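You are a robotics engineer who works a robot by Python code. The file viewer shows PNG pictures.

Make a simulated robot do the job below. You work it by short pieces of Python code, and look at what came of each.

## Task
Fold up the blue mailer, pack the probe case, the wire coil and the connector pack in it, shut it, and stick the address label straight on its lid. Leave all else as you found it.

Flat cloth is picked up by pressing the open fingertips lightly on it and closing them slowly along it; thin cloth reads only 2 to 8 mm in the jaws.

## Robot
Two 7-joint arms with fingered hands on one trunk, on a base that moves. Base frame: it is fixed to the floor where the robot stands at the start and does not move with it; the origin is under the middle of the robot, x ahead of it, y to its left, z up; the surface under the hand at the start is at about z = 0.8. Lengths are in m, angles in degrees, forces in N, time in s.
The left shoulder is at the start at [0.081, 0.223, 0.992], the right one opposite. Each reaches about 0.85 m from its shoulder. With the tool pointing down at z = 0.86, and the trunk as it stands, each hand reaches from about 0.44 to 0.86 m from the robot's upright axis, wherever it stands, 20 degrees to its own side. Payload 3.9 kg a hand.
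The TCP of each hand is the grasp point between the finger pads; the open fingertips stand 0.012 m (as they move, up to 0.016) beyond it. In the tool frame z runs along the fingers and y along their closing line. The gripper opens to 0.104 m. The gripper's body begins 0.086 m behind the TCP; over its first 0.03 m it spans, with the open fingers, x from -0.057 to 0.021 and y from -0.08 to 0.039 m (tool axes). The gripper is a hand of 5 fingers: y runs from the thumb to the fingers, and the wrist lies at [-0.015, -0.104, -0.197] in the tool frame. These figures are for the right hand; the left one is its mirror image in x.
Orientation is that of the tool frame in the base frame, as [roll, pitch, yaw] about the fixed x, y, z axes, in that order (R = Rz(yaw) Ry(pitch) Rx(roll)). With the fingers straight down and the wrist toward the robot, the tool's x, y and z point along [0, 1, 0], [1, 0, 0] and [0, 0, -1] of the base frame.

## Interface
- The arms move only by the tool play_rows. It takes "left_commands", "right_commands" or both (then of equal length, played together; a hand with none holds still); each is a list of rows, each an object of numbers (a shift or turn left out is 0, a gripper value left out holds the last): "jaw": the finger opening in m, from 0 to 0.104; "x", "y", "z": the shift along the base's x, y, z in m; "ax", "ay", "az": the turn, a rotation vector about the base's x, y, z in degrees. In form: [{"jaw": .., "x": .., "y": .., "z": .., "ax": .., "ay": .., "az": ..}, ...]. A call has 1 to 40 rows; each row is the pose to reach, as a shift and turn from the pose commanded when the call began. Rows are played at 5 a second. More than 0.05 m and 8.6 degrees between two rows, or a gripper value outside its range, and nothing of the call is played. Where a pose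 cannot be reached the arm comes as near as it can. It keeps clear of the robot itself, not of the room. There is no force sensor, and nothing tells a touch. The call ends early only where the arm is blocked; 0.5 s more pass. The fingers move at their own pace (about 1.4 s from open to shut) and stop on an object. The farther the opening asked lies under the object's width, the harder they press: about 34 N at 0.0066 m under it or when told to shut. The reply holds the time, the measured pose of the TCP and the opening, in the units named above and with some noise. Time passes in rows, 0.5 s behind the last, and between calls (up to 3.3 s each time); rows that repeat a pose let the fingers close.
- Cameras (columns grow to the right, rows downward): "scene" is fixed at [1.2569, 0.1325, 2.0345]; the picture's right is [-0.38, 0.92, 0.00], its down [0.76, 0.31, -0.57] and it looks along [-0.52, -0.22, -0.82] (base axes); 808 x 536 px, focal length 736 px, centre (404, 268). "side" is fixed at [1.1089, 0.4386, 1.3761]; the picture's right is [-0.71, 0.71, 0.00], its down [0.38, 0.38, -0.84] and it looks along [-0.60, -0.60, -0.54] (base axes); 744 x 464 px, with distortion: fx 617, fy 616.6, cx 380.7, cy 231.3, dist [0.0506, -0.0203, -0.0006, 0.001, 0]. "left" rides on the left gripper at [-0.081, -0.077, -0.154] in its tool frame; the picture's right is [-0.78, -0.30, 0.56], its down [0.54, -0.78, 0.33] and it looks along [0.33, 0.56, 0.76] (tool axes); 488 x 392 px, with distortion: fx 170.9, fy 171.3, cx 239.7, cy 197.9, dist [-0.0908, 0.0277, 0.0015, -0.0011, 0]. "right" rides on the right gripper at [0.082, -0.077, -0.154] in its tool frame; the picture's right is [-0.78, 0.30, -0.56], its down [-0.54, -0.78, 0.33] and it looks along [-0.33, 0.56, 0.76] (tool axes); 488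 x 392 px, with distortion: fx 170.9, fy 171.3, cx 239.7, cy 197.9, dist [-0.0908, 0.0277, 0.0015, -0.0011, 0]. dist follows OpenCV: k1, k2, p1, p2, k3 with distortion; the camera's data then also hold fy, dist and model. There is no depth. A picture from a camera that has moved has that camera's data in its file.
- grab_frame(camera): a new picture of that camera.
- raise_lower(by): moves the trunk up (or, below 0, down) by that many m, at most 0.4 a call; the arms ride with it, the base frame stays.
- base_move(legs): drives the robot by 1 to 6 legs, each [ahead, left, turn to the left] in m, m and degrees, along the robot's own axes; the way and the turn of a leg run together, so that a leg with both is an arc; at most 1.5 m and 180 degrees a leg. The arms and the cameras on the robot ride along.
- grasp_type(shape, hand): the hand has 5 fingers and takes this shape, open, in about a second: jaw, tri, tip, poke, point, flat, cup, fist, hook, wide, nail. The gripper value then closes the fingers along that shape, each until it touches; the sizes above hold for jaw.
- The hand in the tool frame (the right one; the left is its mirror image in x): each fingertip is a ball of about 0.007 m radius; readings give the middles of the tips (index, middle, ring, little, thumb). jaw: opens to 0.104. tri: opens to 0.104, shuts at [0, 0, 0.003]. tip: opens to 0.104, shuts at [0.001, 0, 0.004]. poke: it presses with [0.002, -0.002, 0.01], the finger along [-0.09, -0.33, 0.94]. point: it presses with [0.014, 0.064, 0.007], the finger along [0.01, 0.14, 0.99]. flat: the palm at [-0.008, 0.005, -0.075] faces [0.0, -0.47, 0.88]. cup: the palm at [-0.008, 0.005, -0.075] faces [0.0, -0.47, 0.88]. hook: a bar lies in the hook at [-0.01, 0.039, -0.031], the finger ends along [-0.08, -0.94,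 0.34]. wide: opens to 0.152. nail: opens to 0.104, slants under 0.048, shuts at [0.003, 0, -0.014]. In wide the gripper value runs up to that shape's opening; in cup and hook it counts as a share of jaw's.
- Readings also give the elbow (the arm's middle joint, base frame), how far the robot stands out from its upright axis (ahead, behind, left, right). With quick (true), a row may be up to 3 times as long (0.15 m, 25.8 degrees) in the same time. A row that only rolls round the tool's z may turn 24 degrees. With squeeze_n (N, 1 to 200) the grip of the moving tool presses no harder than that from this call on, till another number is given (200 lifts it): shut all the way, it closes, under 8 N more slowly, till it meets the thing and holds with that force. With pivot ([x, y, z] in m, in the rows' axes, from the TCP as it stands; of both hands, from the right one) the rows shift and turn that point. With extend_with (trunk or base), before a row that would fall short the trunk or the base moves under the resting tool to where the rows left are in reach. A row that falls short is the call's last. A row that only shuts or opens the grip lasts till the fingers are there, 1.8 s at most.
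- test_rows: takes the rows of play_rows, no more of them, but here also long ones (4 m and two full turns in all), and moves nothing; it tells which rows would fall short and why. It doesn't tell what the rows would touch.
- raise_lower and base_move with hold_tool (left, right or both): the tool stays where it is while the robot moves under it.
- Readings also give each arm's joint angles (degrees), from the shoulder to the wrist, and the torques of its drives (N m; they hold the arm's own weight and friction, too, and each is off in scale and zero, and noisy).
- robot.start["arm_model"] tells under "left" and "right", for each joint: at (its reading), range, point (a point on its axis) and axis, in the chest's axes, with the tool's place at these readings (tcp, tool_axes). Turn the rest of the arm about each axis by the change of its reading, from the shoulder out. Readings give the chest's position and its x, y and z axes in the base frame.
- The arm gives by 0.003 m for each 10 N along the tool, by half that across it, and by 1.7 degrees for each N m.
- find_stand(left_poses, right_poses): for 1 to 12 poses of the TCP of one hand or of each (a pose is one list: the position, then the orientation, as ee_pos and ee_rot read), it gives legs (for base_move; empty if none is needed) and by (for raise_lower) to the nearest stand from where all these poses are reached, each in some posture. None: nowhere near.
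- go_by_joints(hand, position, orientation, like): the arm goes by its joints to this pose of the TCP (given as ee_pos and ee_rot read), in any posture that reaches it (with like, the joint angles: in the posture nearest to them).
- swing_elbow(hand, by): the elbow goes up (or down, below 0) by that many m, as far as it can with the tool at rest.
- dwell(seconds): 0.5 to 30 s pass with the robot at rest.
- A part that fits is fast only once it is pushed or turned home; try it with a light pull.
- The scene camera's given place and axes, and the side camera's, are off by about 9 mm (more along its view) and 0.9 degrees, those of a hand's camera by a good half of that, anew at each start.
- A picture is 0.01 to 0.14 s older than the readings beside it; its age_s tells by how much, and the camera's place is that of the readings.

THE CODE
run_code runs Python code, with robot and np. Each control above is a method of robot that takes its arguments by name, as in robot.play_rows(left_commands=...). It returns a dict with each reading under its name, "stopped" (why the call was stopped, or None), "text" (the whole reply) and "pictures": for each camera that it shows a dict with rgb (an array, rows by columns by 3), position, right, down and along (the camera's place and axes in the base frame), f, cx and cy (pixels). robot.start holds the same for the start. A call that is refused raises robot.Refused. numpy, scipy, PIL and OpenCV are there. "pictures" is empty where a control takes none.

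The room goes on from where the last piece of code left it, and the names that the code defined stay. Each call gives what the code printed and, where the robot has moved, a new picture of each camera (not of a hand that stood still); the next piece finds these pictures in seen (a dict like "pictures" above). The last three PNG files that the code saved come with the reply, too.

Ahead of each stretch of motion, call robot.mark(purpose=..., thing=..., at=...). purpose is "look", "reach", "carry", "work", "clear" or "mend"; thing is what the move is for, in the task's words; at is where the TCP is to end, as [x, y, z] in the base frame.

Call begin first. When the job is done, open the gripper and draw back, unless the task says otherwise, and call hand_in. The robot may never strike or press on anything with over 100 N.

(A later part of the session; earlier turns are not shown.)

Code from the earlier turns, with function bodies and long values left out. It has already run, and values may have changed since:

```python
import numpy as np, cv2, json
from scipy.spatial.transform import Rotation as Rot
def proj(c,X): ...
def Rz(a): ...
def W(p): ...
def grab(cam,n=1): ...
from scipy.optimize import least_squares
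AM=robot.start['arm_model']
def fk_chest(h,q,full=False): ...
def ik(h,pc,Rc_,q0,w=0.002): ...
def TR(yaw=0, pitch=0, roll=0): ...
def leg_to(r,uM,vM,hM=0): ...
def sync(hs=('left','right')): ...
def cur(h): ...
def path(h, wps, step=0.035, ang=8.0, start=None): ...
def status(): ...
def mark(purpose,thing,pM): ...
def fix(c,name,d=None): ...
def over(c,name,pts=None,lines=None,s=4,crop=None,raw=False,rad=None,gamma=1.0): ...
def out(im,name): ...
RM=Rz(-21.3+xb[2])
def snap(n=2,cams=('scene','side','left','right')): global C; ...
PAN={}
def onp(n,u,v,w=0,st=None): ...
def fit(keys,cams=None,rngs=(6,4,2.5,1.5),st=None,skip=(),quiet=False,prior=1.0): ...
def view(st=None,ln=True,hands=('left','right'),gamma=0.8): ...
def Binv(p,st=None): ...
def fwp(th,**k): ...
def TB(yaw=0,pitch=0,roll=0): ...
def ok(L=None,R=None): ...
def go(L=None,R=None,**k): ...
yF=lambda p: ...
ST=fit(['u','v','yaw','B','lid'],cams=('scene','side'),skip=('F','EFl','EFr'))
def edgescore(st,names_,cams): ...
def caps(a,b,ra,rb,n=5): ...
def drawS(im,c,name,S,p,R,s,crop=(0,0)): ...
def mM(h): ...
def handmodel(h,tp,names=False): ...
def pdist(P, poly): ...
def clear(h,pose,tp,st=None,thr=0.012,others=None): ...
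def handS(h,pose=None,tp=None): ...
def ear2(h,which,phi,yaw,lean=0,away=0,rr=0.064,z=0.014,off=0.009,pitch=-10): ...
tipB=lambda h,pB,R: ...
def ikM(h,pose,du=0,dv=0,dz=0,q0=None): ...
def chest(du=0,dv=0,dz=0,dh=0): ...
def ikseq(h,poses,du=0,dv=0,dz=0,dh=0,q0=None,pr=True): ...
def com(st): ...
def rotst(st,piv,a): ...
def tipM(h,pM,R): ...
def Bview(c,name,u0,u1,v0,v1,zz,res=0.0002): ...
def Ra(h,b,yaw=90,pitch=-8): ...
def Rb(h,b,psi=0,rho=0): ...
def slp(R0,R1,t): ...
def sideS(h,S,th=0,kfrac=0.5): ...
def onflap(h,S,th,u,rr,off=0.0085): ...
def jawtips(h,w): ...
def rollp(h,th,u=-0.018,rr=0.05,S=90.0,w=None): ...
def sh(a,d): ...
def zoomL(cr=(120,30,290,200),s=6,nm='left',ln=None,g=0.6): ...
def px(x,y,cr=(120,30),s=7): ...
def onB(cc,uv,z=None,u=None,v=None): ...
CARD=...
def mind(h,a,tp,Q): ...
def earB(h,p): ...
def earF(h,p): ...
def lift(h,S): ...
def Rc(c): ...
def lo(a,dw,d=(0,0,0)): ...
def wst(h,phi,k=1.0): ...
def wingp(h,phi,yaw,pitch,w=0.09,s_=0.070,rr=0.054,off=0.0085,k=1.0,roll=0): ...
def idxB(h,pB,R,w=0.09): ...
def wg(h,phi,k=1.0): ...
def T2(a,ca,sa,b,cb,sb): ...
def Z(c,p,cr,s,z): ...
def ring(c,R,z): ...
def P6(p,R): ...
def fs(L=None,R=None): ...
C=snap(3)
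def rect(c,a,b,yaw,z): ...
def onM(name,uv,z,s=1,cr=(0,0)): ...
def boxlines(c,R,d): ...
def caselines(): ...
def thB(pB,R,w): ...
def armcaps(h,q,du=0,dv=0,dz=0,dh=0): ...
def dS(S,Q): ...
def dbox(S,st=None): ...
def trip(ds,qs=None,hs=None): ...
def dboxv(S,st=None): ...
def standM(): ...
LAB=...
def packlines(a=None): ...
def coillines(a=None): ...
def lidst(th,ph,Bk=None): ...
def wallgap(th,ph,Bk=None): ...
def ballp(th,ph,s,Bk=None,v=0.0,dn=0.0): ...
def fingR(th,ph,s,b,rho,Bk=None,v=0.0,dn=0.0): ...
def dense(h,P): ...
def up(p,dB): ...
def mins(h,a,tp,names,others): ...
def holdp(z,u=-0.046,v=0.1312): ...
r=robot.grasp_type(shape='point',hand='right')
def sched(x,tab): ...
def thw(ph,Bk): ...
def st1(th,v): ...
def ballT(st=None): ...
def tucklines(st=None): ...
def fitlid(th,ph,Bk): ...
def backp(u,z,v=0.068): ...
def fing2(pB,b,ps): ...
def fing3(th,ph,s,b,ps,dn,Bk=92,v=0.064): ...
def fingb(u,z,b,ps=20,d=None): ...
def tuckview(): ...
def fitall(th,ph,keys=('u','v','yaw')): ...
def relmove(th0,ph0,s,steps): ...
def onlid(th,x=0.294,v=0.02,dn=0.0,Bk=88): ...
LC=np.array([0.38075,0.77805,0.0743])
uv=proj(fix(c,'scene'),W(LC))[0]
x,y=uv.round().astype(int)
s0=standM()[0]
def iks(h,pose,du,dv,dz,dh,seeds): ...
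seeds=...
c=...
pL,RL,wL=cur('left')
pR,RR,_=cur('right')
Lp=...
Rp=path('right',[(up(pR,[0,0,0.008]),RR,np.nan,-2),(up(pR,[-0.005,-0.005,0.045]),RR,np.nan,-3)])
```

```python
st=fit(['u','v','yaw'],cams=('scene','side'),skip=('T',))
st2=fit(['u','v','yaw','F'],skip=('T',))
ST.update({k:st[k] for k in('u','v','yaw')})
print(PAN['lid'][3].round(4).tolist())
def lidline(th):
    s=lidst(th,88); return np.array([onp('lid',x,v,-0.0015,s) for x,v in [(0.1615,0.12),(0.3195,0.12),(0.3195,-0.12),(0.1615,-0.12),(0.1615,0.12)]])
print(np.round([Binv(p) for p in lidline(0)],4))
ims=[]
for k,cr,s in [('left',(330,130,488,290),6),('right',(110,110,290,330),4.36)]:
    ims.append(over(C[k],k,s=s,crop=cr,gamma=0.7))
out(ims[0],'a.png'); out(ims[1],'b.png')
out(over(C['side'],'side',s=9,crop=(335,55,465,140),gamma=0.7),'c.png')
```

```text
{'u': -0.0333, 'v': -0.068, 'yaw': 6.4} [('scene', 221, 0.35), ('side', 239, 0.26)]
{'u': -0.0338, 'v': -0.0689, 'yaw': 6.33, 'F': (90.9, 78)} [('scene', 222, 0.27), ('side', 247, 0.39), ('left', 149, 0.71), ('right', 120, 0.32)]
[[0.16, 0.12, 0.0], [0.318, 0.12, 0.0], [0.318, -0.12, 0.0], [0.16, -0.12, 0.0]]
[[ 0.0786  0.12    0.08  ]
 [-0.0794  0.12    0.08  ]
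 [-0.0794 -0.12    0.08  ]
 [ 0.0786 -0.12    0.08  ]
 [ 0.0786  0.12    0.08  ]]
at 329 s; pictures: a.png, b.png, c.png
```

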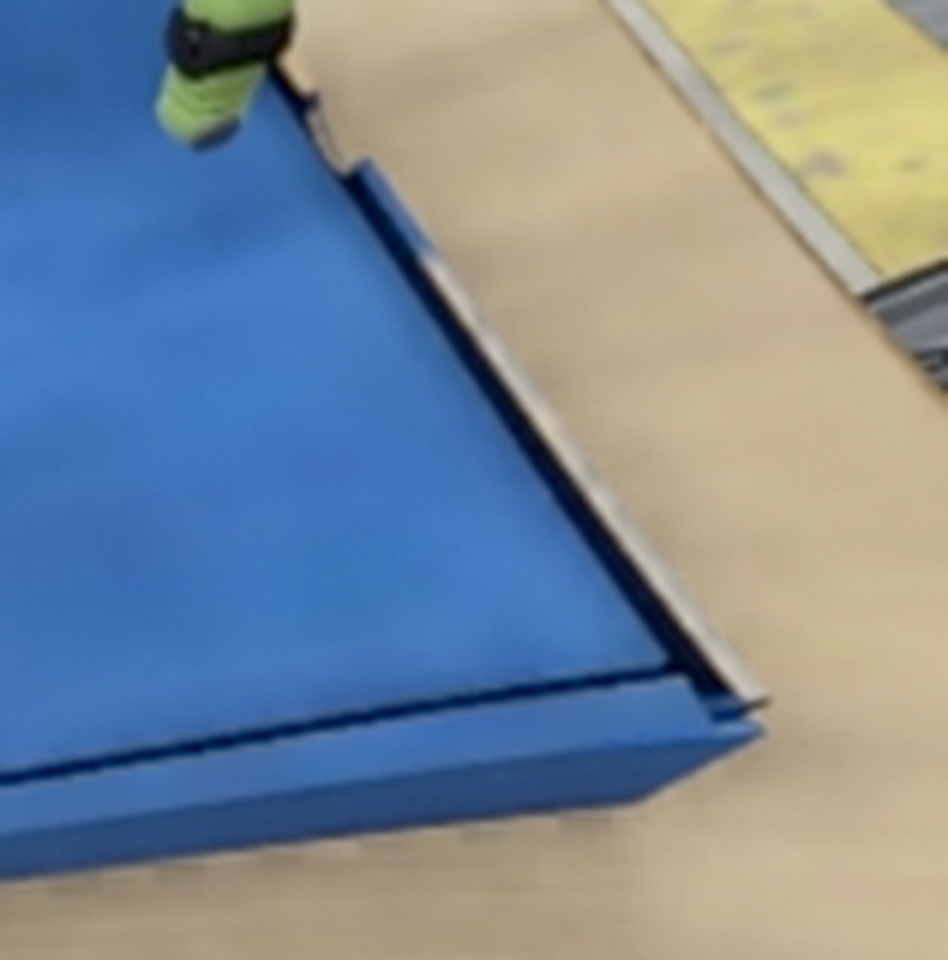

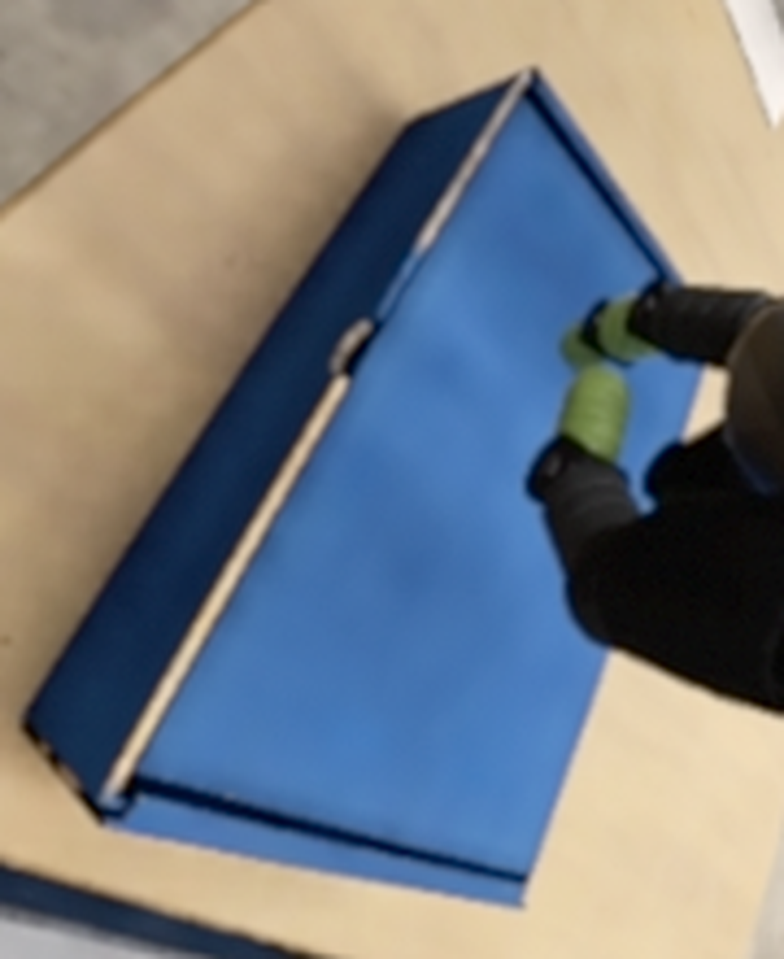

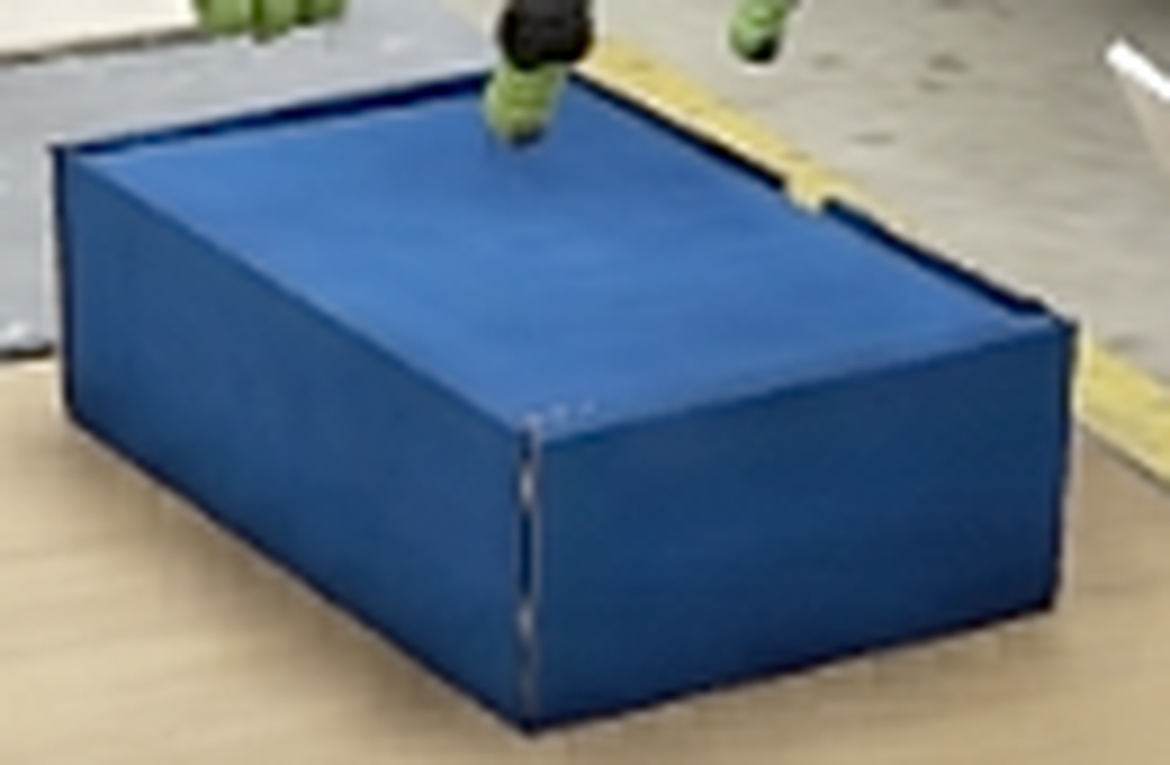

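```python
Rg=TR(0,55,-35); PG=np.array([0.3345,0.79,0.0743])
SU,SV=-0.33,0.62; du,dv=SU-s0[0],SV-s0[1]
for rf,Rt in [((0.42,0.34,0.31),TR(-10,40,-15)),((0.44,0.33,0.20),TR(0,45,-20)),((0.44,0.33,0.18),TR(0,55,-25))]:
    pt=np.array([s0[0]+rf[0],s0[1]+rf[1],rf[2]])
    P1=path('left',[(pt,Rt,0.04)],step=0.045)
    o=ikseq('left',P1,pr=False); print(len(P1),ok(P1)); print(o[::2].round().astype(int))
    a=(pt+[du,dv,0],Rt,0.04)
    P2=path('left',[(PG+[-0.05,0.03,0.015],Rg,0.03),(PG,Rg,0.03)],start=a)
    o2=ikseq('left',P2,du,dv,q0=o[-1,:7],pr=False); print(o2[::2].round().astype(int))
    print('card',[round(dS(armcaps('left',q[:7],du,dv),CARD),3) for q in o2[::2]],[round(mind('left',p,jawtips('left',0.04),CARD),3) for p in P2[::2]])
```

```text
8 True
[[ 66  45 -59  90  94 -56 -30   0   0]
 [ 59  64 -54 109  93 -42 -17   0   0]
 [ 52  85 -53 122  94 -22  -6   0   0]
 [ 56 105 -64 131  99  -2   0   0   0]]
[[ 58 107 -73 133 112  10 -12   0   0]
 [ 54  94 -75 127 114  18 -20   0   0]
 [ 51  82 -77 118 106  24 -17   0   0]
 [ 49  69 -79 106  96  29 -10   0   0]
 [ 49  57 -82  92  85  35   0   0   0]
 [ 51  45 -84  76  78  38   8   0   0]]
card [np.float64(0.222), np.float64(0.173), np.float64(0.134), np.float64(0.112), np.float64(0.115), np.float64(0.115)] [np.float64(0.134), np.float64(0.118), np.float64(0.099), np.float64(0.053), np.float64(0.048), np.float64(0.085)]
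9 True
[[ 65  44 -60  89  93 -55 -32   0   0]
 [ 55  60 -56 105  90 -37 -20   0   0]
 [ 42  75 -53 117  78 -16  -1   0   0]
 [-18  70   5 125  53 -12  21   0   0]
 [-35  52  25 130  50 -11  20   0   0]]
[[-25  51  14 125  48  -9  18   0   0]
 [ -8  49  -5 114  47  -2  16   0   0]
 [  9  48 -25 100  45   9  19   0   0]
 [ 25  42 -42  83  39  20  27   0   0]
 [ 34  34 -49  69  36  23  30   0   0]]
card [np.float64(0.166), np.float64(0.126), np.float64(0.111), np.float64(0.114), np.float64(0.102)] [np.float64(0.129), np.float64(0.08), np.float64(0.044), np.float64(0.066), np.float64(0.109)]
10 True
[[ 65  43 -59  88  95 -55 -34   0   0]
 [ 53  58 -54 102  96 -37 -30   0   0]
 [ 38  71 -49 112 104 -16 -33   0   0]
 [ -7  67  -7 118 119  -9 -52   0   0]
 [-25  46  16 120 121 -15 -62   0   0]]
[[-21  36  16 117 122 -17 -67   0   0]
 [ -8  33   5 108 120 -18 -68   0   0]
 [  3  26  -2  97 119 -21 -73   0   0]
 [ 13  18  -4  83 120 -27 -80   0   0]
 [ 22  11  -4  69 120 -30 -87   0   0]]
card [np.float64(0.168), np.float64(0.132), np.float64(0.117), np.float64(0.088), np.float64(0.053)] [np.float64(0.135), np.float64(0.082), np.float64(0.049), np.float64(0.066), np.float64(0.109)]
at 329 s; pictures: scene, side
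```

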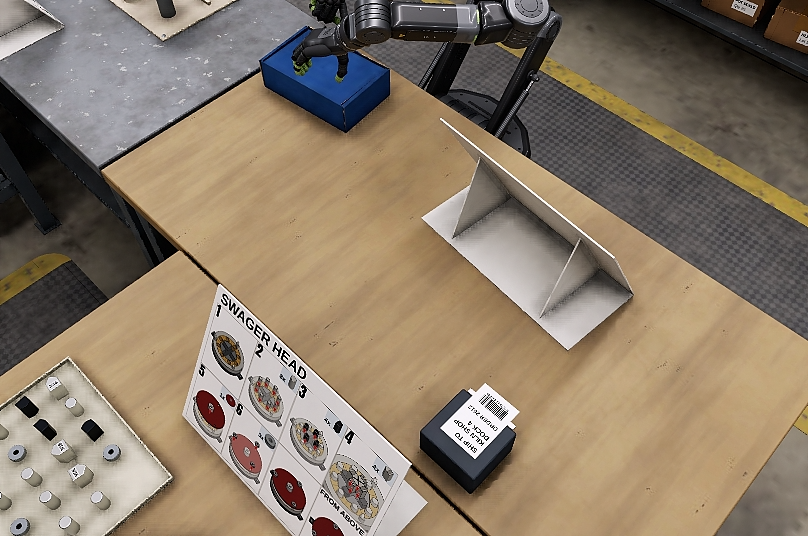

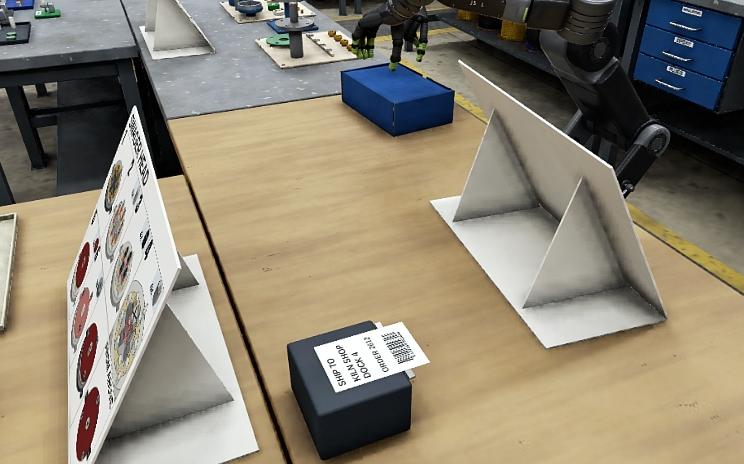

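```python
def fkM(h,q,du=0,dv=0):
    c,Cc=chest(du,dv); p,R=fk_chest(h,q); return Cc@p+c,Cc@R
def jpath(h,q0,q1,a,b,n,du=0,dv=0,ease=False):
    # poses along the joint line, with the model error blended out so that it starts at a and ends at b
    p0,R0_=fkM(h,q0,du,dv); p1,R1_=fkM(h,q1,du,dv); o=[]
    e0=Rot.from_matrix(a[1]@R0_.T).as_rotvec(); e1=Rot.from_matrix(b[1]@R1_.T).as_rotvec()
    for t in np.linspace(0,1,n+1)[1:]:
        p,R=fkM(h,np.array(q0)*(1-t)+np.array(q1)*t,du,dv)
        o.append((p+(a[0]-p0)*(1-t)+(b[0]-p1)*t,Rot.from_rotvec(e0*(1-t)+e1*t).as_matrix()@R,a[2]*(1-t)+b[2]*t))
    return o
def steps(a,P):
    P=[a]+P; return max(np.linalg.norm(P[i+1][0]-P[i][0]) for i in range(len(P)-1)).round(4),max(np.degrees(Rot.from_matrix(P[i+1][1]@P[i][1].T).magnitude()) for i in range(len(P)-1)).round(1)
q0=np.array(r['left_joint angles'])
ptL=np.array([s0[0]+0.39,s0[1]+0.39,0.22]); RtL=TR(0,55,-25)
for sd in [[20,80,-65,120,85,25,-5],[35,85,-75,120,85,30,-5]]:
    qt=iks('left',(ptL,RtL),0,0,0,0,[sd])[0]; c,Cc=chest(); print(qt.round(),'elb',(fk_chest('left',qt,True)[2][3]@Cc.T+c).round(2))
qt=iks('left',(ptL,RtL),0,0,0,0,[[20,80,-65,120,85,25,-5]])[0]
Lp=jpath('left',q0,qt,cur('left'),(ptL,RtL,0.04),12); print(steps(cur('left'),Lp))
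print(np.round([a[0] for a in Lp],3)); print([round(mind('left',a,jawtips('left',0.05),CARD),3) for a in Lp])
print(ikseq('left',Lp,pr=False).round().astype(int))
# right
RtR=Rb('right',25,-30,0); ptR=np.array([s0[0]+0.36,s0[1]-0.34,0.20])
Rp=path('right',[(ptR,RtR,np.nan,-12)])
o=ikseq('right',Rp); print(o[-1].round()); print(ok(Lp,Rp))
for t in np.linspace(0,1,9):
    d=np.array([du,dv])*t; s_=[]
    for h,q,ps in(('left',qt,Lp[-1]),('right',o[-1,:7],Rp[-1])):
        A=armcaps(h,q,*d); H=handS(h,ps).copy(); H[:,:2]+=d; s_.append('%s arm %s %.3f hand %s %.3f'%(h[0],dbox(A),dS(A,CARD),dbox(H),dS(H,CARD)))
    print(d.round(2),' | '.join(s_))
```

```text
[ 23. 108. -76. 122.  79.  59.  11.] elb [-0.52  0.46  0.48]
[ 34. 107. -84. 122.  77.  56.  12.] elb [-0.54  0.46  0.47]
(np.float64(0.0435), np.float64(9.6))
[[ 0.055  0.068  0.143]
 [ 0.056  0.101  0.124]
 [ 0.052  0.134  0.109]
 [ 0.042  0.167  0.099]
 [ 0.027  0.198  0.095]
 [ 0.007  0.227  0.097]
 [-0.016  0.252  0.105]
 [-0.042  0.273  0.118]
 [-0.07   0.29   0.137]
 [-0.099  0.302  0.16 ]
 [-0.129  0.309  0.188]
 [-0.159  0.313  0.22 ]]
[np.float64(0.151), np.float64(0.124), np.float64(0.106), np.float64(0.097), np.float64(0.089), np.float64(0.073), np.float64(0.061), np.float64(0.054), np.float64(0.052), np.float64(0.071), np.float64(0.105), np.float64(0.144)]
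[[ 65  41 -61  82  92 -53 -34   0   0]
 [ 59  46 -59  85  90 -44 -30   0   0]
 [ 53  52 -58  89  88 -35 -26   0   0]
 [ 47  58 -56  93  87 -26 -23   0   0]
 [ 41  63 -55  96  86 -16 -20   0   0]
 [ 35  70 -54 100  89  -6 -20   0   0]
 [ 34  77 -60 104  81   7  -6   0   0]
 [ 30  83 -62 107  83  18  -4   0   0]
 [ 27  90 -65 111  83  29  -1   0   0]
 [ 25  96 -68 115  82  40   3   0   0]
 [ 24 102 -72 118  81  50   7   0   0]
 [ 24 108 -77 122  79  59  11   0   0]]
right max err 0 mm 0.0 deg qmin [89, 43, -97, 118, 67, -52, -33] qmax [95, 103, -94, 140, 82, -49, -14]
[ 95. 103. -94. 140.  82. -52. -33.   0.   0.]
True
[0. 0.] l arm Sl 0.369 0.256 hand Sl 0.275 0.143 | r arm Sr 0.349 0.813 hand Sr 0.188 0.745
[0.03 0.09] l arm Sl 0.434 0.239 hand Sl 0.353 0.116 | r arm Sr 0.293 0.730 hand Sr 0.122 0.655
[0.05 0.17] l arm Sl 0.466 0.222 hand Sl 0.433 0.099 | r arm Sr 0.255 0.650 hand lid 0.100 0.564
[0.08 0.26] l arm Sl 0.501 0.205 hand Sl 0.514 0.082 | r arm lid 0.240 0.564 hand lid 0.098 0.474
[0.11 0.35] l arm Sl 0.548 0.187 hand Sl 0.596 0.065 | r arm lid 0.232 0.474 hand lid 0.098 0.384
[0.14 0.44] l arm Sl 0.604 0.170 hand Sl 0.679 0.048 | r arm lid 0.230 0.385 hand Kl 0.098 0.293
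[0.16 0.52] l arm Sl 0.668 0.174 hand Sl 0.762 0.043 | r arm Kl 0.230 0.297 hand Kl 0.137 0.203
[0.19 0.61] l arm Sl 0.737 0.212 hand Sl 0.847 0.105 | r arm Kl 0.250 0.212 hand Kl 0.199 0.113
[0.22 0.7 ] l arm Sl 0.810 0.272 hand Sl 0.934 0.190 | r arm Kl 0.290 0.132 hand Sl 0.263 0.024
at 329 s; pictures: scene, side
```

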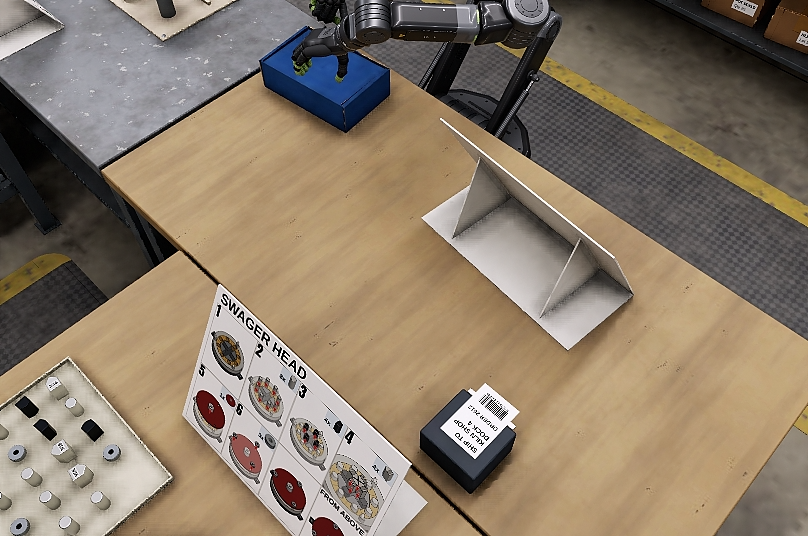

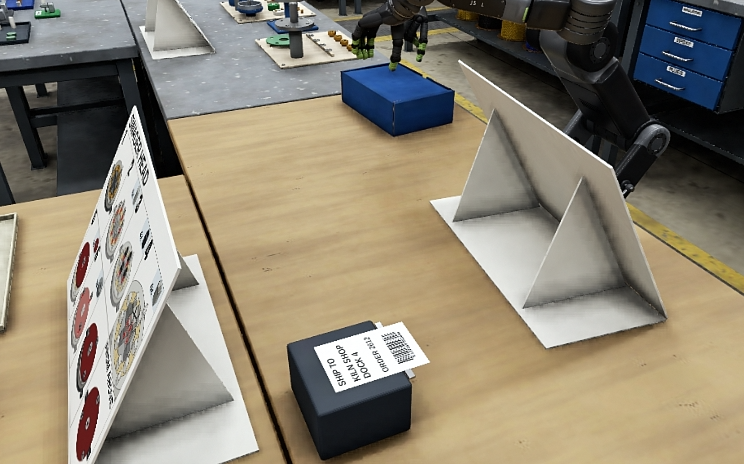

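```python
def ikp(h,pose,qref,wq,du=0,dv=0,wo=30):
    c,Cc=chest(du,dv); pc=Cc.T@(pose[0]-c); Rc_=Cc.T@pose[1]; rg=np.array(AM[h]['range']); qref=np.clip(qref,rg[:,0]+1,rg[:,1]-1)
    def f(q):
        p,R=fk_chest(h,q); return np.r_[(p-pc)*300,Rot.from_matrix(R@Rc_.T).as_rotvec()*wo,(q-qref)*wq]
    return least_squares(f,qref,bounds=(rg[:,0],rg[:,1]),x_scale=10).x
def elb(h,q,du=0,dv=0):
    c,Cc=chest(du,dv); return fk_chest(h,q,True)[2][3]@Cc.T+c
SU,SV=-0.30,0.555; du,dv=SU-s0[0],SV-s0[1]
ptL=np.array([s0[0]+0.43,s0[1]+0.37,0.165]); RtL=TR(0,55,-27)
for q2 in (60,70,80):
    qt=ikp('left',(ptL,RtL),np.array([5,q2,-45,115,80,20,-5.]),np.array([.002,.05,.002,.002,.002,.002,.002]),wo=100); print(qt.round(),elb('left',qt).round(2))
for q2 in (35,45,50):
    qg=ikp('left',(PG,Rg),np.array([35,q2,-55,70,60,25,5.]),np.array([.002,.05,.002,.002,.002,.002,.002]),du,dv,wo=100); print(qg.round(),elb('left',qg,du,dv).round(2),round(dS(armcaps('left',qg,du,dv),CARD),3))
qt=ikp('left',(ptL,RtL),np.array([5,75,-45,115,80,20,-5.]),np.array([.002,.05,.002,.002,.002,.002,.002]),wo=100)
a=cur('left'); n=12; Lp=[]; e0=Rot.from_matrix(a[1]@fkM('left',q0)[1].T).as_rotvec(); dp0=a[0]-fkM('left',q0)[0]
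for t in np.linspace(0,1,n+1)[1:]:
    p=a[0]*(1-t)+ptL*t+np.array([0,0,0.015])*np.sin(np.pi*t)
    q=ikp('left',(p-dp0*(1-t),a[1]),q0*(1-t)+qt*t,np.array([.01,.01,.01,.01,.1,.1,.1]),wo=0)
    Lp.append((p,Rot.from_rotvec(e0*(1-t)).as_matrix()@fkM('left',q)[1],0.06*(1-t)+0.035*t))
print(steps(a,Lp),np.degrees(Rot.from_matrix(Lp[-1][1]@RtL.T).magnitude()))
print(ikseq('left',Lp,pr=False).round().astype(int)); print([clear('left',x,jawtips('left',0.05),thr=0.04) for x in Lp],min(mind('left',x,jawtips('left',0.05),CARD) for x in Lp))
RtR=Rb('right',25,-25,0); ptR=np.array([s0[0]+0.42,s0[1]-0.31,0.175])
Rp=path('right',[(ptR,RtR,np.nan,-12)])
o=ikseq('right',Rp); print(o[-1].round()); print(ok(Lp,Rp))
for d in [np.array([0.04,dv])*t for t in np.linspace(0,1,8)]+[np.array([x,dv]) for x in np.linspace(0.04,du,5)[1:]]:
    s_=[]
    for h,q,ps in(('left',qt,Lp[-1]),('right',o[-1,:7],Rp[-1])):
        A=armcaps(h,q,*d); H=handS(h,ps).copy(); H[:,:2]+=d; s_.append('%s arm %s %.3f hand %s %.3f'%(h[0],dbox(A),dS(A,CARD),dbox(H),dS(H,CARD)))
    print(d.round(2),' | '.join(s_))
```

```text
[ 38.  94. -87. 113.  77.  53.   9.] [-0.5   0.47  0.41]
[ 37.  94. -86. 113.  77.  53.   9.] [-0.5   0.47  0.41]
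[ 34.  94. -83. 113.  77.  54.   9.] [-0.5   0.47  0.41]
[ 23.  36. -30.  73.   1.  24.  59.] [-0.14  0.96  0.16] 0.08
[ 35.  45. -56.  73.  45.  30.  30.] [-0.11  1.    0.2 ] 0.097
[ 48.  49. -81.  73.  68.  39.  20.] [-0.08  1.01  0.24] 0.102
(np.float64(0.0258), np.float64(7.2)) 0.006453094014086968
[[ 66  43 -60  89  92 -54 -34   0   0]
 [ 61  51 -58  98  89 -46 -30   0   0]
 [ 56  57 -56 104  88 -38 -27   0   0]
 [ 50  64 -55 109  87 -29 -23   0   0]
 [ 45  70 -54 113  86 -19 -20   0   0]
 [ 40  76 -54 116  88  -8 -19   0   0]
 [ 42  82 -62 118  78   4  -5   0   0]
 [ 38  87 -64 119  82  14  -6   0   0]
 [ 35  90 -67 119  81  25  -2   0   0]
 [ 32  92 -71 118  80  35   1   0   0]
 [ 30  94 -74 116  79  44   5   0   0]
 [ 27  94 -77 113  77  54   9   0   0]]
[[], [], [], [], [], [], [], [], [], [], [], []] 0.09030167299518035
right max err 0 mm 0.0 deg qmin [89, 42, -97, 116, 69, -49, -32] qmax [93, 88, -97, 131, 78, -48, -17]
[ 93.  88. -97. 131.  78. -48. -32.   0.   0.]
True
[0. 0.] l arm Sl 0.320 0.191 hand Sl 0.234 0.090 | r arm Sr 0.295 0.789 hand Sr 0.136 0.704
[0.01 0.09] l arm Sl 0.400 0.192 hand Sl 0.321 0.071 | r arm Sr 0.246 0.702 hand Kr 0.078 0.614
[0.01 0.18] l arm Sl 0.484 0.194 hand Sl 0.409 0.073 | r arm Sr 0.221 0.615 hand lid 0.073 0.524
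[0.02 0.27] l arm Sl 0.542 0.196 hand Sl 0.498 0.074 | r arm lid 0.216 0.530 hand lid 0.073 0.434
[0.02 0.36] l arm Sl 0.598 0.197 hand Sl 0.586 0.076 | r arm lid 0.212 0.446 hand lid 0.073 0.344
[0.03 0.45] l arm Sl 0.661 0.199 hand Sl 0.674 0.078 | r arm Kl 0.208 0.366 hand Kl 0.098 0.256
[0.03 0.54] l arm Sl 0.729 0.217 hand Sl 0.762 0.088 | r arm Kl 0.217 0.290 hand Kl 0.162 0.168
[0.04 0.63] l arm Sl 0.801 0.262 hand Sl 0.850 0.136 | r arm Kl 0.254 0.224 hand Sl 0.231 0.087
[0.09 0.63] l arm Sl 0.783 0.230 hand Sl 0.846 0.112 | r arm Kl 0.251 0.189 hand Sl 0.226 0.066
[0.14 0.63] l arm Sl 0.768 0.201 hand Sl 0.844 0.103 | r arm Kl 0.248 0.159 hand Sl 0.221 0.059
[0.2  0.63] l arm Sl 0.755 0.179 hand Sl 0.844 0.112 | r arm Kl 0.245 0.138 hand Sl 0.219 0.070
[0.25 0.63] l arm Sl 0.746 0.164 hand Sl 0.847 0.128 | r arm Kl 0.244 0.130 hand Sl 0.225 0.088
at 329 s; pictures: scene, side
```

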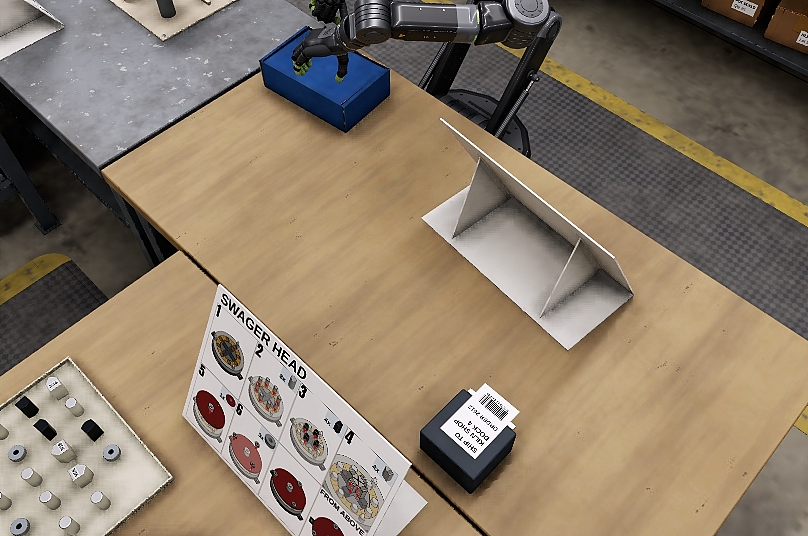

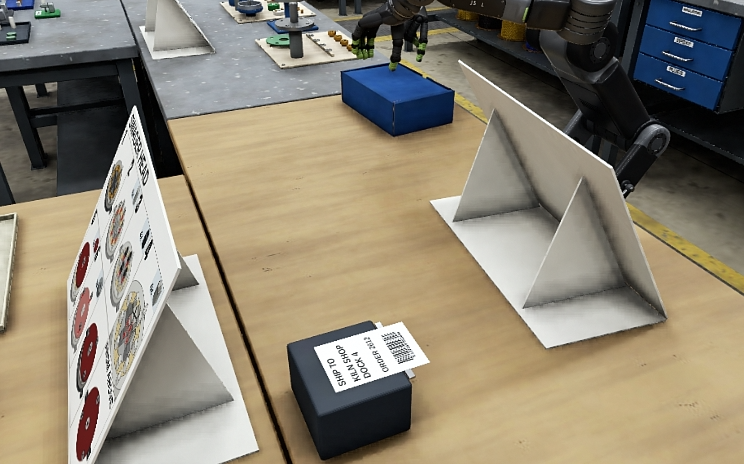

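```python
ptR=np.array([s0[0]+0.42,s0[1]-0.325,0.175])
Rp=path('right',[(ptR,RtR,np.nan,-12)])
mark('reach','address label',ptL)
go(Lp,Rp)
print(chest()[0],standM())
trip([np.array([0.04,dv])*t for t in np.linspace(0,1,8)]+[np.array([x,dv]) for x in np.linspace(0.04,du,5)[1:]])
```

```text
t 332.8 stopped: None
left M [-0.1206, 0.2901, 0.1663] err mm [-2.0, -2.4, 1.3] deg [-0.1, -0.1, 0.2] w 0.0359 jaw q [-27, 34, 28, 113, 132, -30, -73] tau [1.34, 6.09, 4.84, 4.51, 0.76, -0.1, -0.06] elb [-0.65, 0.33, 0.16]
right M [-0.1296, -0.401, 0.1758] err mm [-1.0, 1.4, 0.8] deg [0.3, 0.0, 0.1] w 0.0 point q [91, 90, -95, 129, 81, -46, -36] tau [6.43, -1.2, 6.98, 1.53, 0.38, 0.75, -0.1] elb [-0.51, -0.62, 0.4]
[-0.5323 -0.0775  0.4086] (array([-0.5486, -0.0775]), np.float64(0.8757698455739984))
[0. 0.] l arm: Sl 0.318 card 0.195 hand: Sl 0.234 card 0.094 | r arm: Sr 0.306 card 0.805 hand: Sr 0.147 card 0.718
[0.006 0.09 ] l arm: Sl 0.398 card 0.195 hand: Sl 0.321 card 0.073 | r arm: Sr 0.254 card 0.717 hand: Sr 0.085 card 0.627
[0.011 0.181] l arm: Sl 0.481 card 0.197 hand: Sl 0.408 card 0.075 | r arm: Sr 0.224 card 0.631 hand: lid 0.074 card 0.537
[0.017 0.271] l arm: Sl 0.544 card 0.199 hand: Sl 0.495 card 0.077 | r arm: lid 0.218 card 0.545 hand: lid 0.074 card 0.447
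[0.023 0.361] l arm: Sl 0.600 card 0.201 hand: Sl 0.583 card 0.079 | r arm: lid 0.214 card 0.461 hand: lid 0.074 card 0.358
[0.029 0.452] l arm: Sl 0.662 card 0.203 hand: Sl 0.671 card 0.081 | r arm: lid 0.210 card 0.380 hand: Kl 0.090 card 0.269
[0.034 0.542] l arm: Sl 0.730 card 0.219 hand: Sl 0.759 card 0.090 | r arm: Kl 0.214 card 0.304 hand: Kl 0.154 card 0.181
[0.04  0.632] l arm: Sl 0.802 card 0.263 hand: Sl 0.847 card 0.136 | r arm: Kl 0.247 card 0.236 hand: Sl 0.220 card 0.099
[0.092 0.632] l arm: Sl 0.784 card 0.230 hand: Sl 0.843 card 0.111 | r arm: Kl 0.243 card 0.202 hand: Sl 0.215 card 0.080
[0.144 0.632] l arm: Sl 0.768 card 0.201 hand: Sl 0.841 card 0.100 | r arm: Kl 0.241 card 0.173 hand: Sl 0.211 card 0.073
[0.196 0.632] l arm: Sl 0.756 card 0.177 hand: Sl 0.843 card 0.107 | r arm: Kl 0.238 card 0.153 hand: Sl 0.209 card 0.082
[0.249 0.632] l arm: Sl 0.747 card 0.161 hand: Sl 0.844 card 0.125 | r arm: Kl 0.237 card 0.145 hand: Sl 0.214 card 0.100
at 333 s; pictures: scene, right, left, side
```

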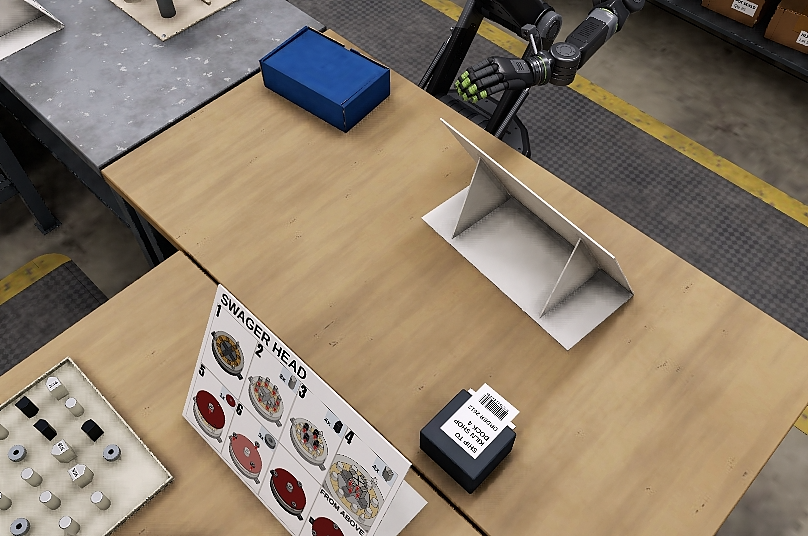

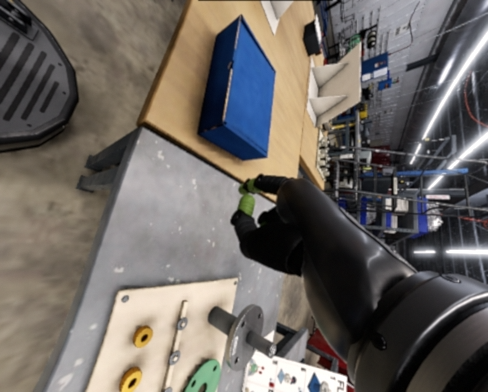

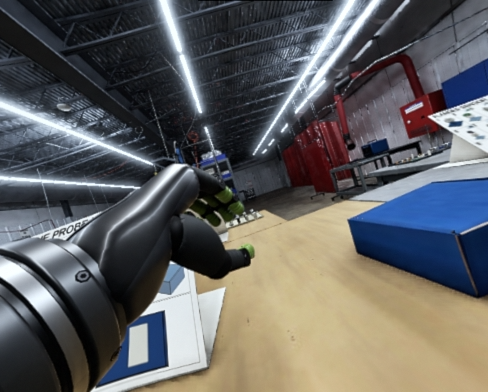

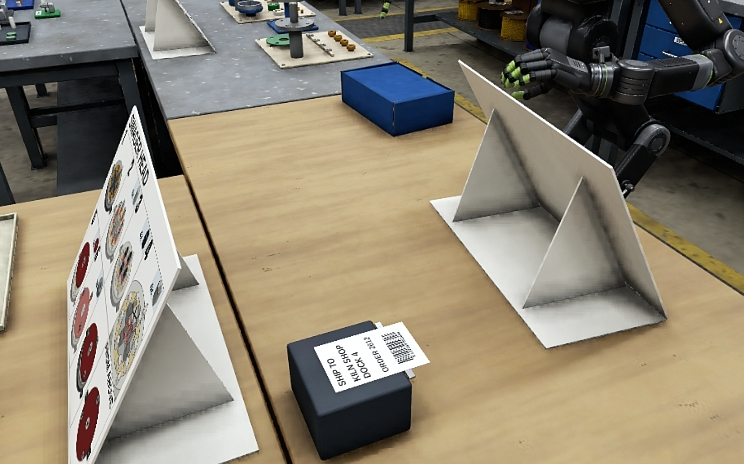

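```python
q0=np.array(r['left_joint angles'])
def stat(h,qs,du,dv,w=0.035):
    ca=min(dS(armcaps(h,q,du,dv),CARD) for q in qs); Hs=[handS(h,fkM(h,q,du,dv),jawtips(h,w)) for q in qs]
    return 'arm-card %.3f hand-card %.3f hand-disp %.3f hand-table %.3f arm-table %.3f'%(ca,min(dS(H,CARD) for H in Hs),min(dS(H,LAB) for H in Hs),min((H[:,2]-H[:,3]).min() for H in Hs),min((armcaps(h,q,du,dv)[:,2]-0.055).min() for q in qs))
for SU,SV in [(-0.30,0.555),(-0.30,0.58),(-0.34,0.58)]:
    du,dv=SU-s0[0],SV-s0[1]; a=(cur('left')[0]+[du,dv,0],cur('left')[1],0.035)
    for Rg_ in (TR(0,55,-35),TR(0,52,-45)):
        P2=path('left',[(PG+[-0.05,0.03,0.015],Rg_,0.03),(PG,Rg_,0.03)],start=a)
        o2=ikseq('left',P2,du,dv,pr=False); print(SU,SV,'rows',o2[-1].round().astype(int),elb('left',o2[-1,:7],du,dv).round(2),stat('left',o2[:,:7],du,dv))
    for pre in ([0.25,0.86,0.12],[0.22,0.9,0.15]):
        qp=ikp('left',(np.array(pre),Rg),np.array([40,60,-70,90,70,35,15.]),np.ones(7)*0.01,du,dv,wo=100)
        qs=[q0*(1-t)+qp*t for t in np.linspace(0,1,11)]
        print('   joints',qp.round(),elb('left',qp,du,dv).round(2),stat('left',qs,du,dv)); print('     ',np.round([fkM('left',q,du,dv)[0] for q in qs[::2]],2).tolist())
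```

```text
-0.3 0.555 rows [ 18  19  -1  71 125 -34 -87   0   0] [-0.15  0.88  0.11] arm-card 0.039 hand-card 0.047 hand-disp 0.004 hand-table 0.035 arm-table 0.022
-0.3 0.555 rows [ 23  21  -4  62 129 -44 -82   0   0] [-0.13  0.9   0.13] arm-card 0.056 hand-card 0.066 hand-disp 0.001 hand-table 0.030 arm-table 0.016
   joints [ 38.  68. -73.  91.  65.  40.  22.] [-0.17  1.08  0.3 ] arm-card 0.074 hand-card 0.014 hand-disp 0.050 hand-table 0.080 arm-table 0.067
      [[0.13, 0.92, 0.17], [0.19, 0.87, 0.13], [0.24, 0.83, 0.11], [0.27, 0.82, 0.11], [0.27, 0.84, 0.11], [0.25, 0.86, 0.12]]
   joints [ 37.  77. -73.  95.  64.  43.  27.] [-0.2   1.09  0.34] arm-card 0.083 hand-card 0.016 hand-disp 0.077 hand-table 0.099 arm-table 0.097
      [[0.13, 0.92, 0.17], [0.19, 0.87, 0.14], [0.24, 0.84, 0.13], [0.26, 0.84, 0.13], [0.25, 0.86, 0.14], [0.22, 0.9, 0.15]]
-0.3 0.58 rows [ 17  17  -3  73 124 -31 -87   0   0] [-0.15  0.9   0.11] arm-card 0.047 hand-card 0.052 hand-disp 0.004 hand-table 0.035 arm-table 0.022
-0.3 0.58 rows [ 22  19  -5  65 128 -41 -82   0   0] [-0.13  0.91  0.12] arm-card 0.065 hand-card 0.073 hand-disp 0.001 hand-table 0.030 arm-table 0.016
   joints [ 37.  66. -71.  93.  69.  38.  16.] [-0.16  1.1   0.29] arm-card 0.087 hand-card 0.025 hand-disp 0.057 hand-table 0.080 arm-table 0.067
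      [[0.13, 0.95, 0.17], [0.19, 0.89, 0.14], [0.24, 0.85, 0.12], [0.26, 0.83, 0.11], [0.27, 0.84, 0.11], [0.25, 0.86, 0.12]]
   joints [ 36.  76. -72.  99.  68.  41.  21.] [-0.19  1.12  0.33] arm-card 0.096 hand-card 0.028 hand-disp 0.086 hand-table 0.104 arm-table 0.097
      [[0.13, 0.95, 0.17], [0.19, 0.89, 0.14], [0.23, 0.86, 0.13], [0.25, 0.85, 0.13], [0.25, 0.87, 0.14], [0.22, 0.9, 0.15]]
-0.34 0.58 rows [ 26  15  -3  62 125 -34 -90   0   0] [-0.15  0.89  0.12] arm-card 0.042 hand-card 0.048 hand-disp 0.004 hand-table 0.035 arm-table 0.022
-0.34 0.58 rows [ 31  17  -5  52 128 -45 -85   0   0] [-0.12  0.9   0.14] arm-card 0.058 hand-card 0.070 hand-disp 0.001 hand-table 0.030 arm-table 0.016
   joints [ 42.  61. -73.  86.  65.  36.  22.] [-0.18  1.08  0.28] arm-card 0.083 hand-card 0.019 hand-disp 0.064 hand-table 0.077 arm-table 0.067
      [[0.09, 0.95, 0.17], [0.16, 0.89, 0.13], [0.21, 0.85, 0.11], [0.24, 0.84, 0.1], [0.26, 0.84, 0.11], [0.25, 0.86, 0.12]]
   joints [ 41.  71. -72.  92.  64.  38.  26.] [-0.21  1.11  0.31] arm-card 0.091 hand-card 0.027 hand-disp 0.097 hand-table 0.099 arm-table 0.097
      [[0.09, 0.95, 0.17], [0.16, 0.89, 0.14], [0.2, 0.86, 0.13], [0.23, 0.85, 0.13], [0.24, 0.87, 0.14], [0.22, 0.9, 0.15]]
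at 333 s; pictures: none, as the robot has not moved
```

```python
h0=standM()[1]
def moved(S,su,sv,hh):
    s_,h_=standM(); S=S.copy(); S[:,:2]=(S[:,:2]-s_)@Rz(hh-h_)[:2,:2].T+[su,sv]; return S
def route(pts,n=6,extra=None):
    A={h:armcaps(h,r[h+'_joint angles']) for h in('left','right')}; H={h:handS(h) for h in A}
    if extra is not None: H['left']=np.vstack([H['left'],extra])
    a=np.r_[standM()[0],standM()[1]]
    for b in pts:
        for t in np.linspace(0,1,n+1)[1:]:
            x=a*(1-t)+np.array(b)*t
            print(x.round(2),' | '.join('%s arm %s %.3f hand %s %.3f'%(h[0],dbox(moved(A[h],*x)),dS(moved(A[h],*x),CARD),dbox(moved(H[h],*x)),dS(moved(H[h],*x),CARD)) for h in A))
        a=np.array(b)
SU,SV,SH=-0.345,0.69,-15
route([(-0.515,0.60,0),(SU,SV,SH)])
du,dv,dh=SU-s0[0],SV-s0[1],SH-h0
p_=moved(np.r_[cur('left')[0],0][None],SU,SV,SH)[0,:3]; a=(p_,Rz(dh)@cur('left')[1],0.035); print(p_)
for Rg_ in (TR(0,55,-35),TR(0,53,-42)):
    P2=path('left',[(PG+[-0.05,0.04,0.015],Rg_,0.03),(PG,Rg_,0.03)],start=a)
    o2=ikseq('left',P2,du,dv,0,dh,pr=False); c,Cc=chest(du,dv,0,dh)
    print(o2[-1].round().astype(int),(fk_chest('left',o2[-1,:7],True)[2][3]@Cc.T+c).round(2),'arm-card',min(dS(armcaps('left',q[:7],du,dv,0,dh),CARD) for q in o2).round(3),'hand-card',min(mind('left',p,jawtips('left',0.03),CARD) for p in P2).round(3))
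```

```text
[-0.54  0.04  0.73] l arm Sl 0.418 0.196 hand Sl 0.342 0.074 | r arm Sr 0.246 0.697 hand Kr 0.078 0.606
[-0.54  0.15  0.58] l arm Sl 0.521 0.199 hand Sl 0.450 0.077 | r arm Kr 0.221 0.591 hand lid 0.074 0.495
[-0.53  0.26  0.44] l arm Sl 0.586 0.201 hand Sl 0.558 0.080 | r arm lid 0.217 0.487 hand lid 0.074 0.385
[-0.53  0.37  0.29] l arm Sl 0.664 0.204 hand Sl 0.666 0.082 | r arm lid 0.212 0.388 hand Kl 0.089 0.276
[-0.52  0.49  0.15] l arm Sl 0.749 0.228 hand Sl 0.775 0.098 | r arm Kl 0.220 0.296 hand Kl 0.166 0.169
[-0.52  0.6   0.  ] l arm Sl 0.841 0.290 hand Sl 0.885 0.167 | r arm Kl 0.270 0.221 hand Sl 0.254 0.079
[-0.49  0.62 -2.5 ] l arm Sl 0.839 0.264 hand Sl 0.876 0.145 | r arm Kl 0.269 0.212 hand Sl 0.250 0.069
[-0.46  0.63 -5.  ] l arm Sl 0.838 0.241 hand Sl 0.869 0.130 | r arm Kl 0.269 0.203 hand Sl 0.246 0.062
[-0.43  0.64 -7.5 ] l arm Sl 0.838 0.223 hand Sl 0.863 0.123 | r arm Kl 0.269 0.194 hand Sl 0.243 0.056
[ -0.4    0.66 -10.  ] l arm Sl 0.840 0.208 hand Sl 0.859 0.124 | r arm Kl 0.270 0.185 hand Sl 0.241 0.053
[ -0.37   0.68 -12.5 ] l arm Sl 0.843 0.199 hand Sl 0.856 0.135 | r arm Kl 0.271 0.176 hand Sl 0.240 0.050
[ -0.34   0.69 -15.  ] l arm Sl 0.848 0.195 hand Sl 0.854 0.148 | r arm Kl 0.273 0.166 hand Sl 0.239 0.048
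[0.1698 0.9283 0.165 ]
[ 11  14   5  81 122 -20 -89   0   0] [-0.15  0.95  0.1 ] arm-card 0.078 hand-card 0.068
[ 13  17   4  76 126 -26 -85   0   0] [-0.14  0.97  0.1 ] arm-card 0.095 hand-card 0.083
at 333 s; pictures: none, as the robot has not moved
```

```python
HM=np.degrees(np.arctan2(RM[1,0],RM[0,0]))
def legs_to(pts):
    o=[]; rr={'robot x, y, heading':r['robot x, y, heading']}
    for u_,v_,h_ in pts:
        o.append(leg_to(rr,u_,v_,h_)); rr={'robot x, y, heading':[*W([u_,v_,0])[:2],HM+h_]}
    return o
pts=[(-0.515,0.575,0.9),(-0.345,0.668,-15.5)]
lg=legs_to(pts); print(np.round(lg,3))
mark('reach','address label',[0.17,0.905,0.165])
r=robot.base_move(legs=lg); sync(); status(); print(standM(),chest()[0]); trip([np.zeros(2)])
snap(3); out(over(C['left'],'left',lines=[rect(LC,0.1145,0.0765,0.3,0.0743)],s=2.5,gamma=0.8),'a.png')
```

```text
[[  0.044   0.652   0.024]
 [  0.157   0.114 -16.4  ]]
t 338.3 stopped: None
left M [0.1799, 0.8962, 0.1651] err mm [0.0, 0.0, 0.0] deg [0.0, 0.0, 0.0] w 0.0359 jaw q [-21, 37, 22, 109, 131, -27, -72] tau [2.19, 6.91, 4.59, 5.16, 0.68, -0.07, -0.06] elb [-0.28, 1.1, 0.16]
right M [-0.0293, 0.2367, 0.1737] err mm [0.0, 0.0, 0.0] deg [0.0, 0.0, 0.0] w 0.0 point q [90, 84, -96, 122, 83, -46, -38] tau [8.79, -0.44, 7.08, 1.68, 0.4, 0.64, -0.08] elb [-0.42, 0.13, 0.4]
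(array([-0.339 ,  0.6702]), np.float64(-16.124230154426)) [-0.36    0.675   0.4043]
[0. 0.] l arm: Sl 0.839 card 0.169 hand: Sl 0.826 card 0.131 | r arm: Kl 0.256 card 0.183 hand: Sl 0.216 card 0.074
at 338 s; pictures: scene, right, left, side, a.png
```

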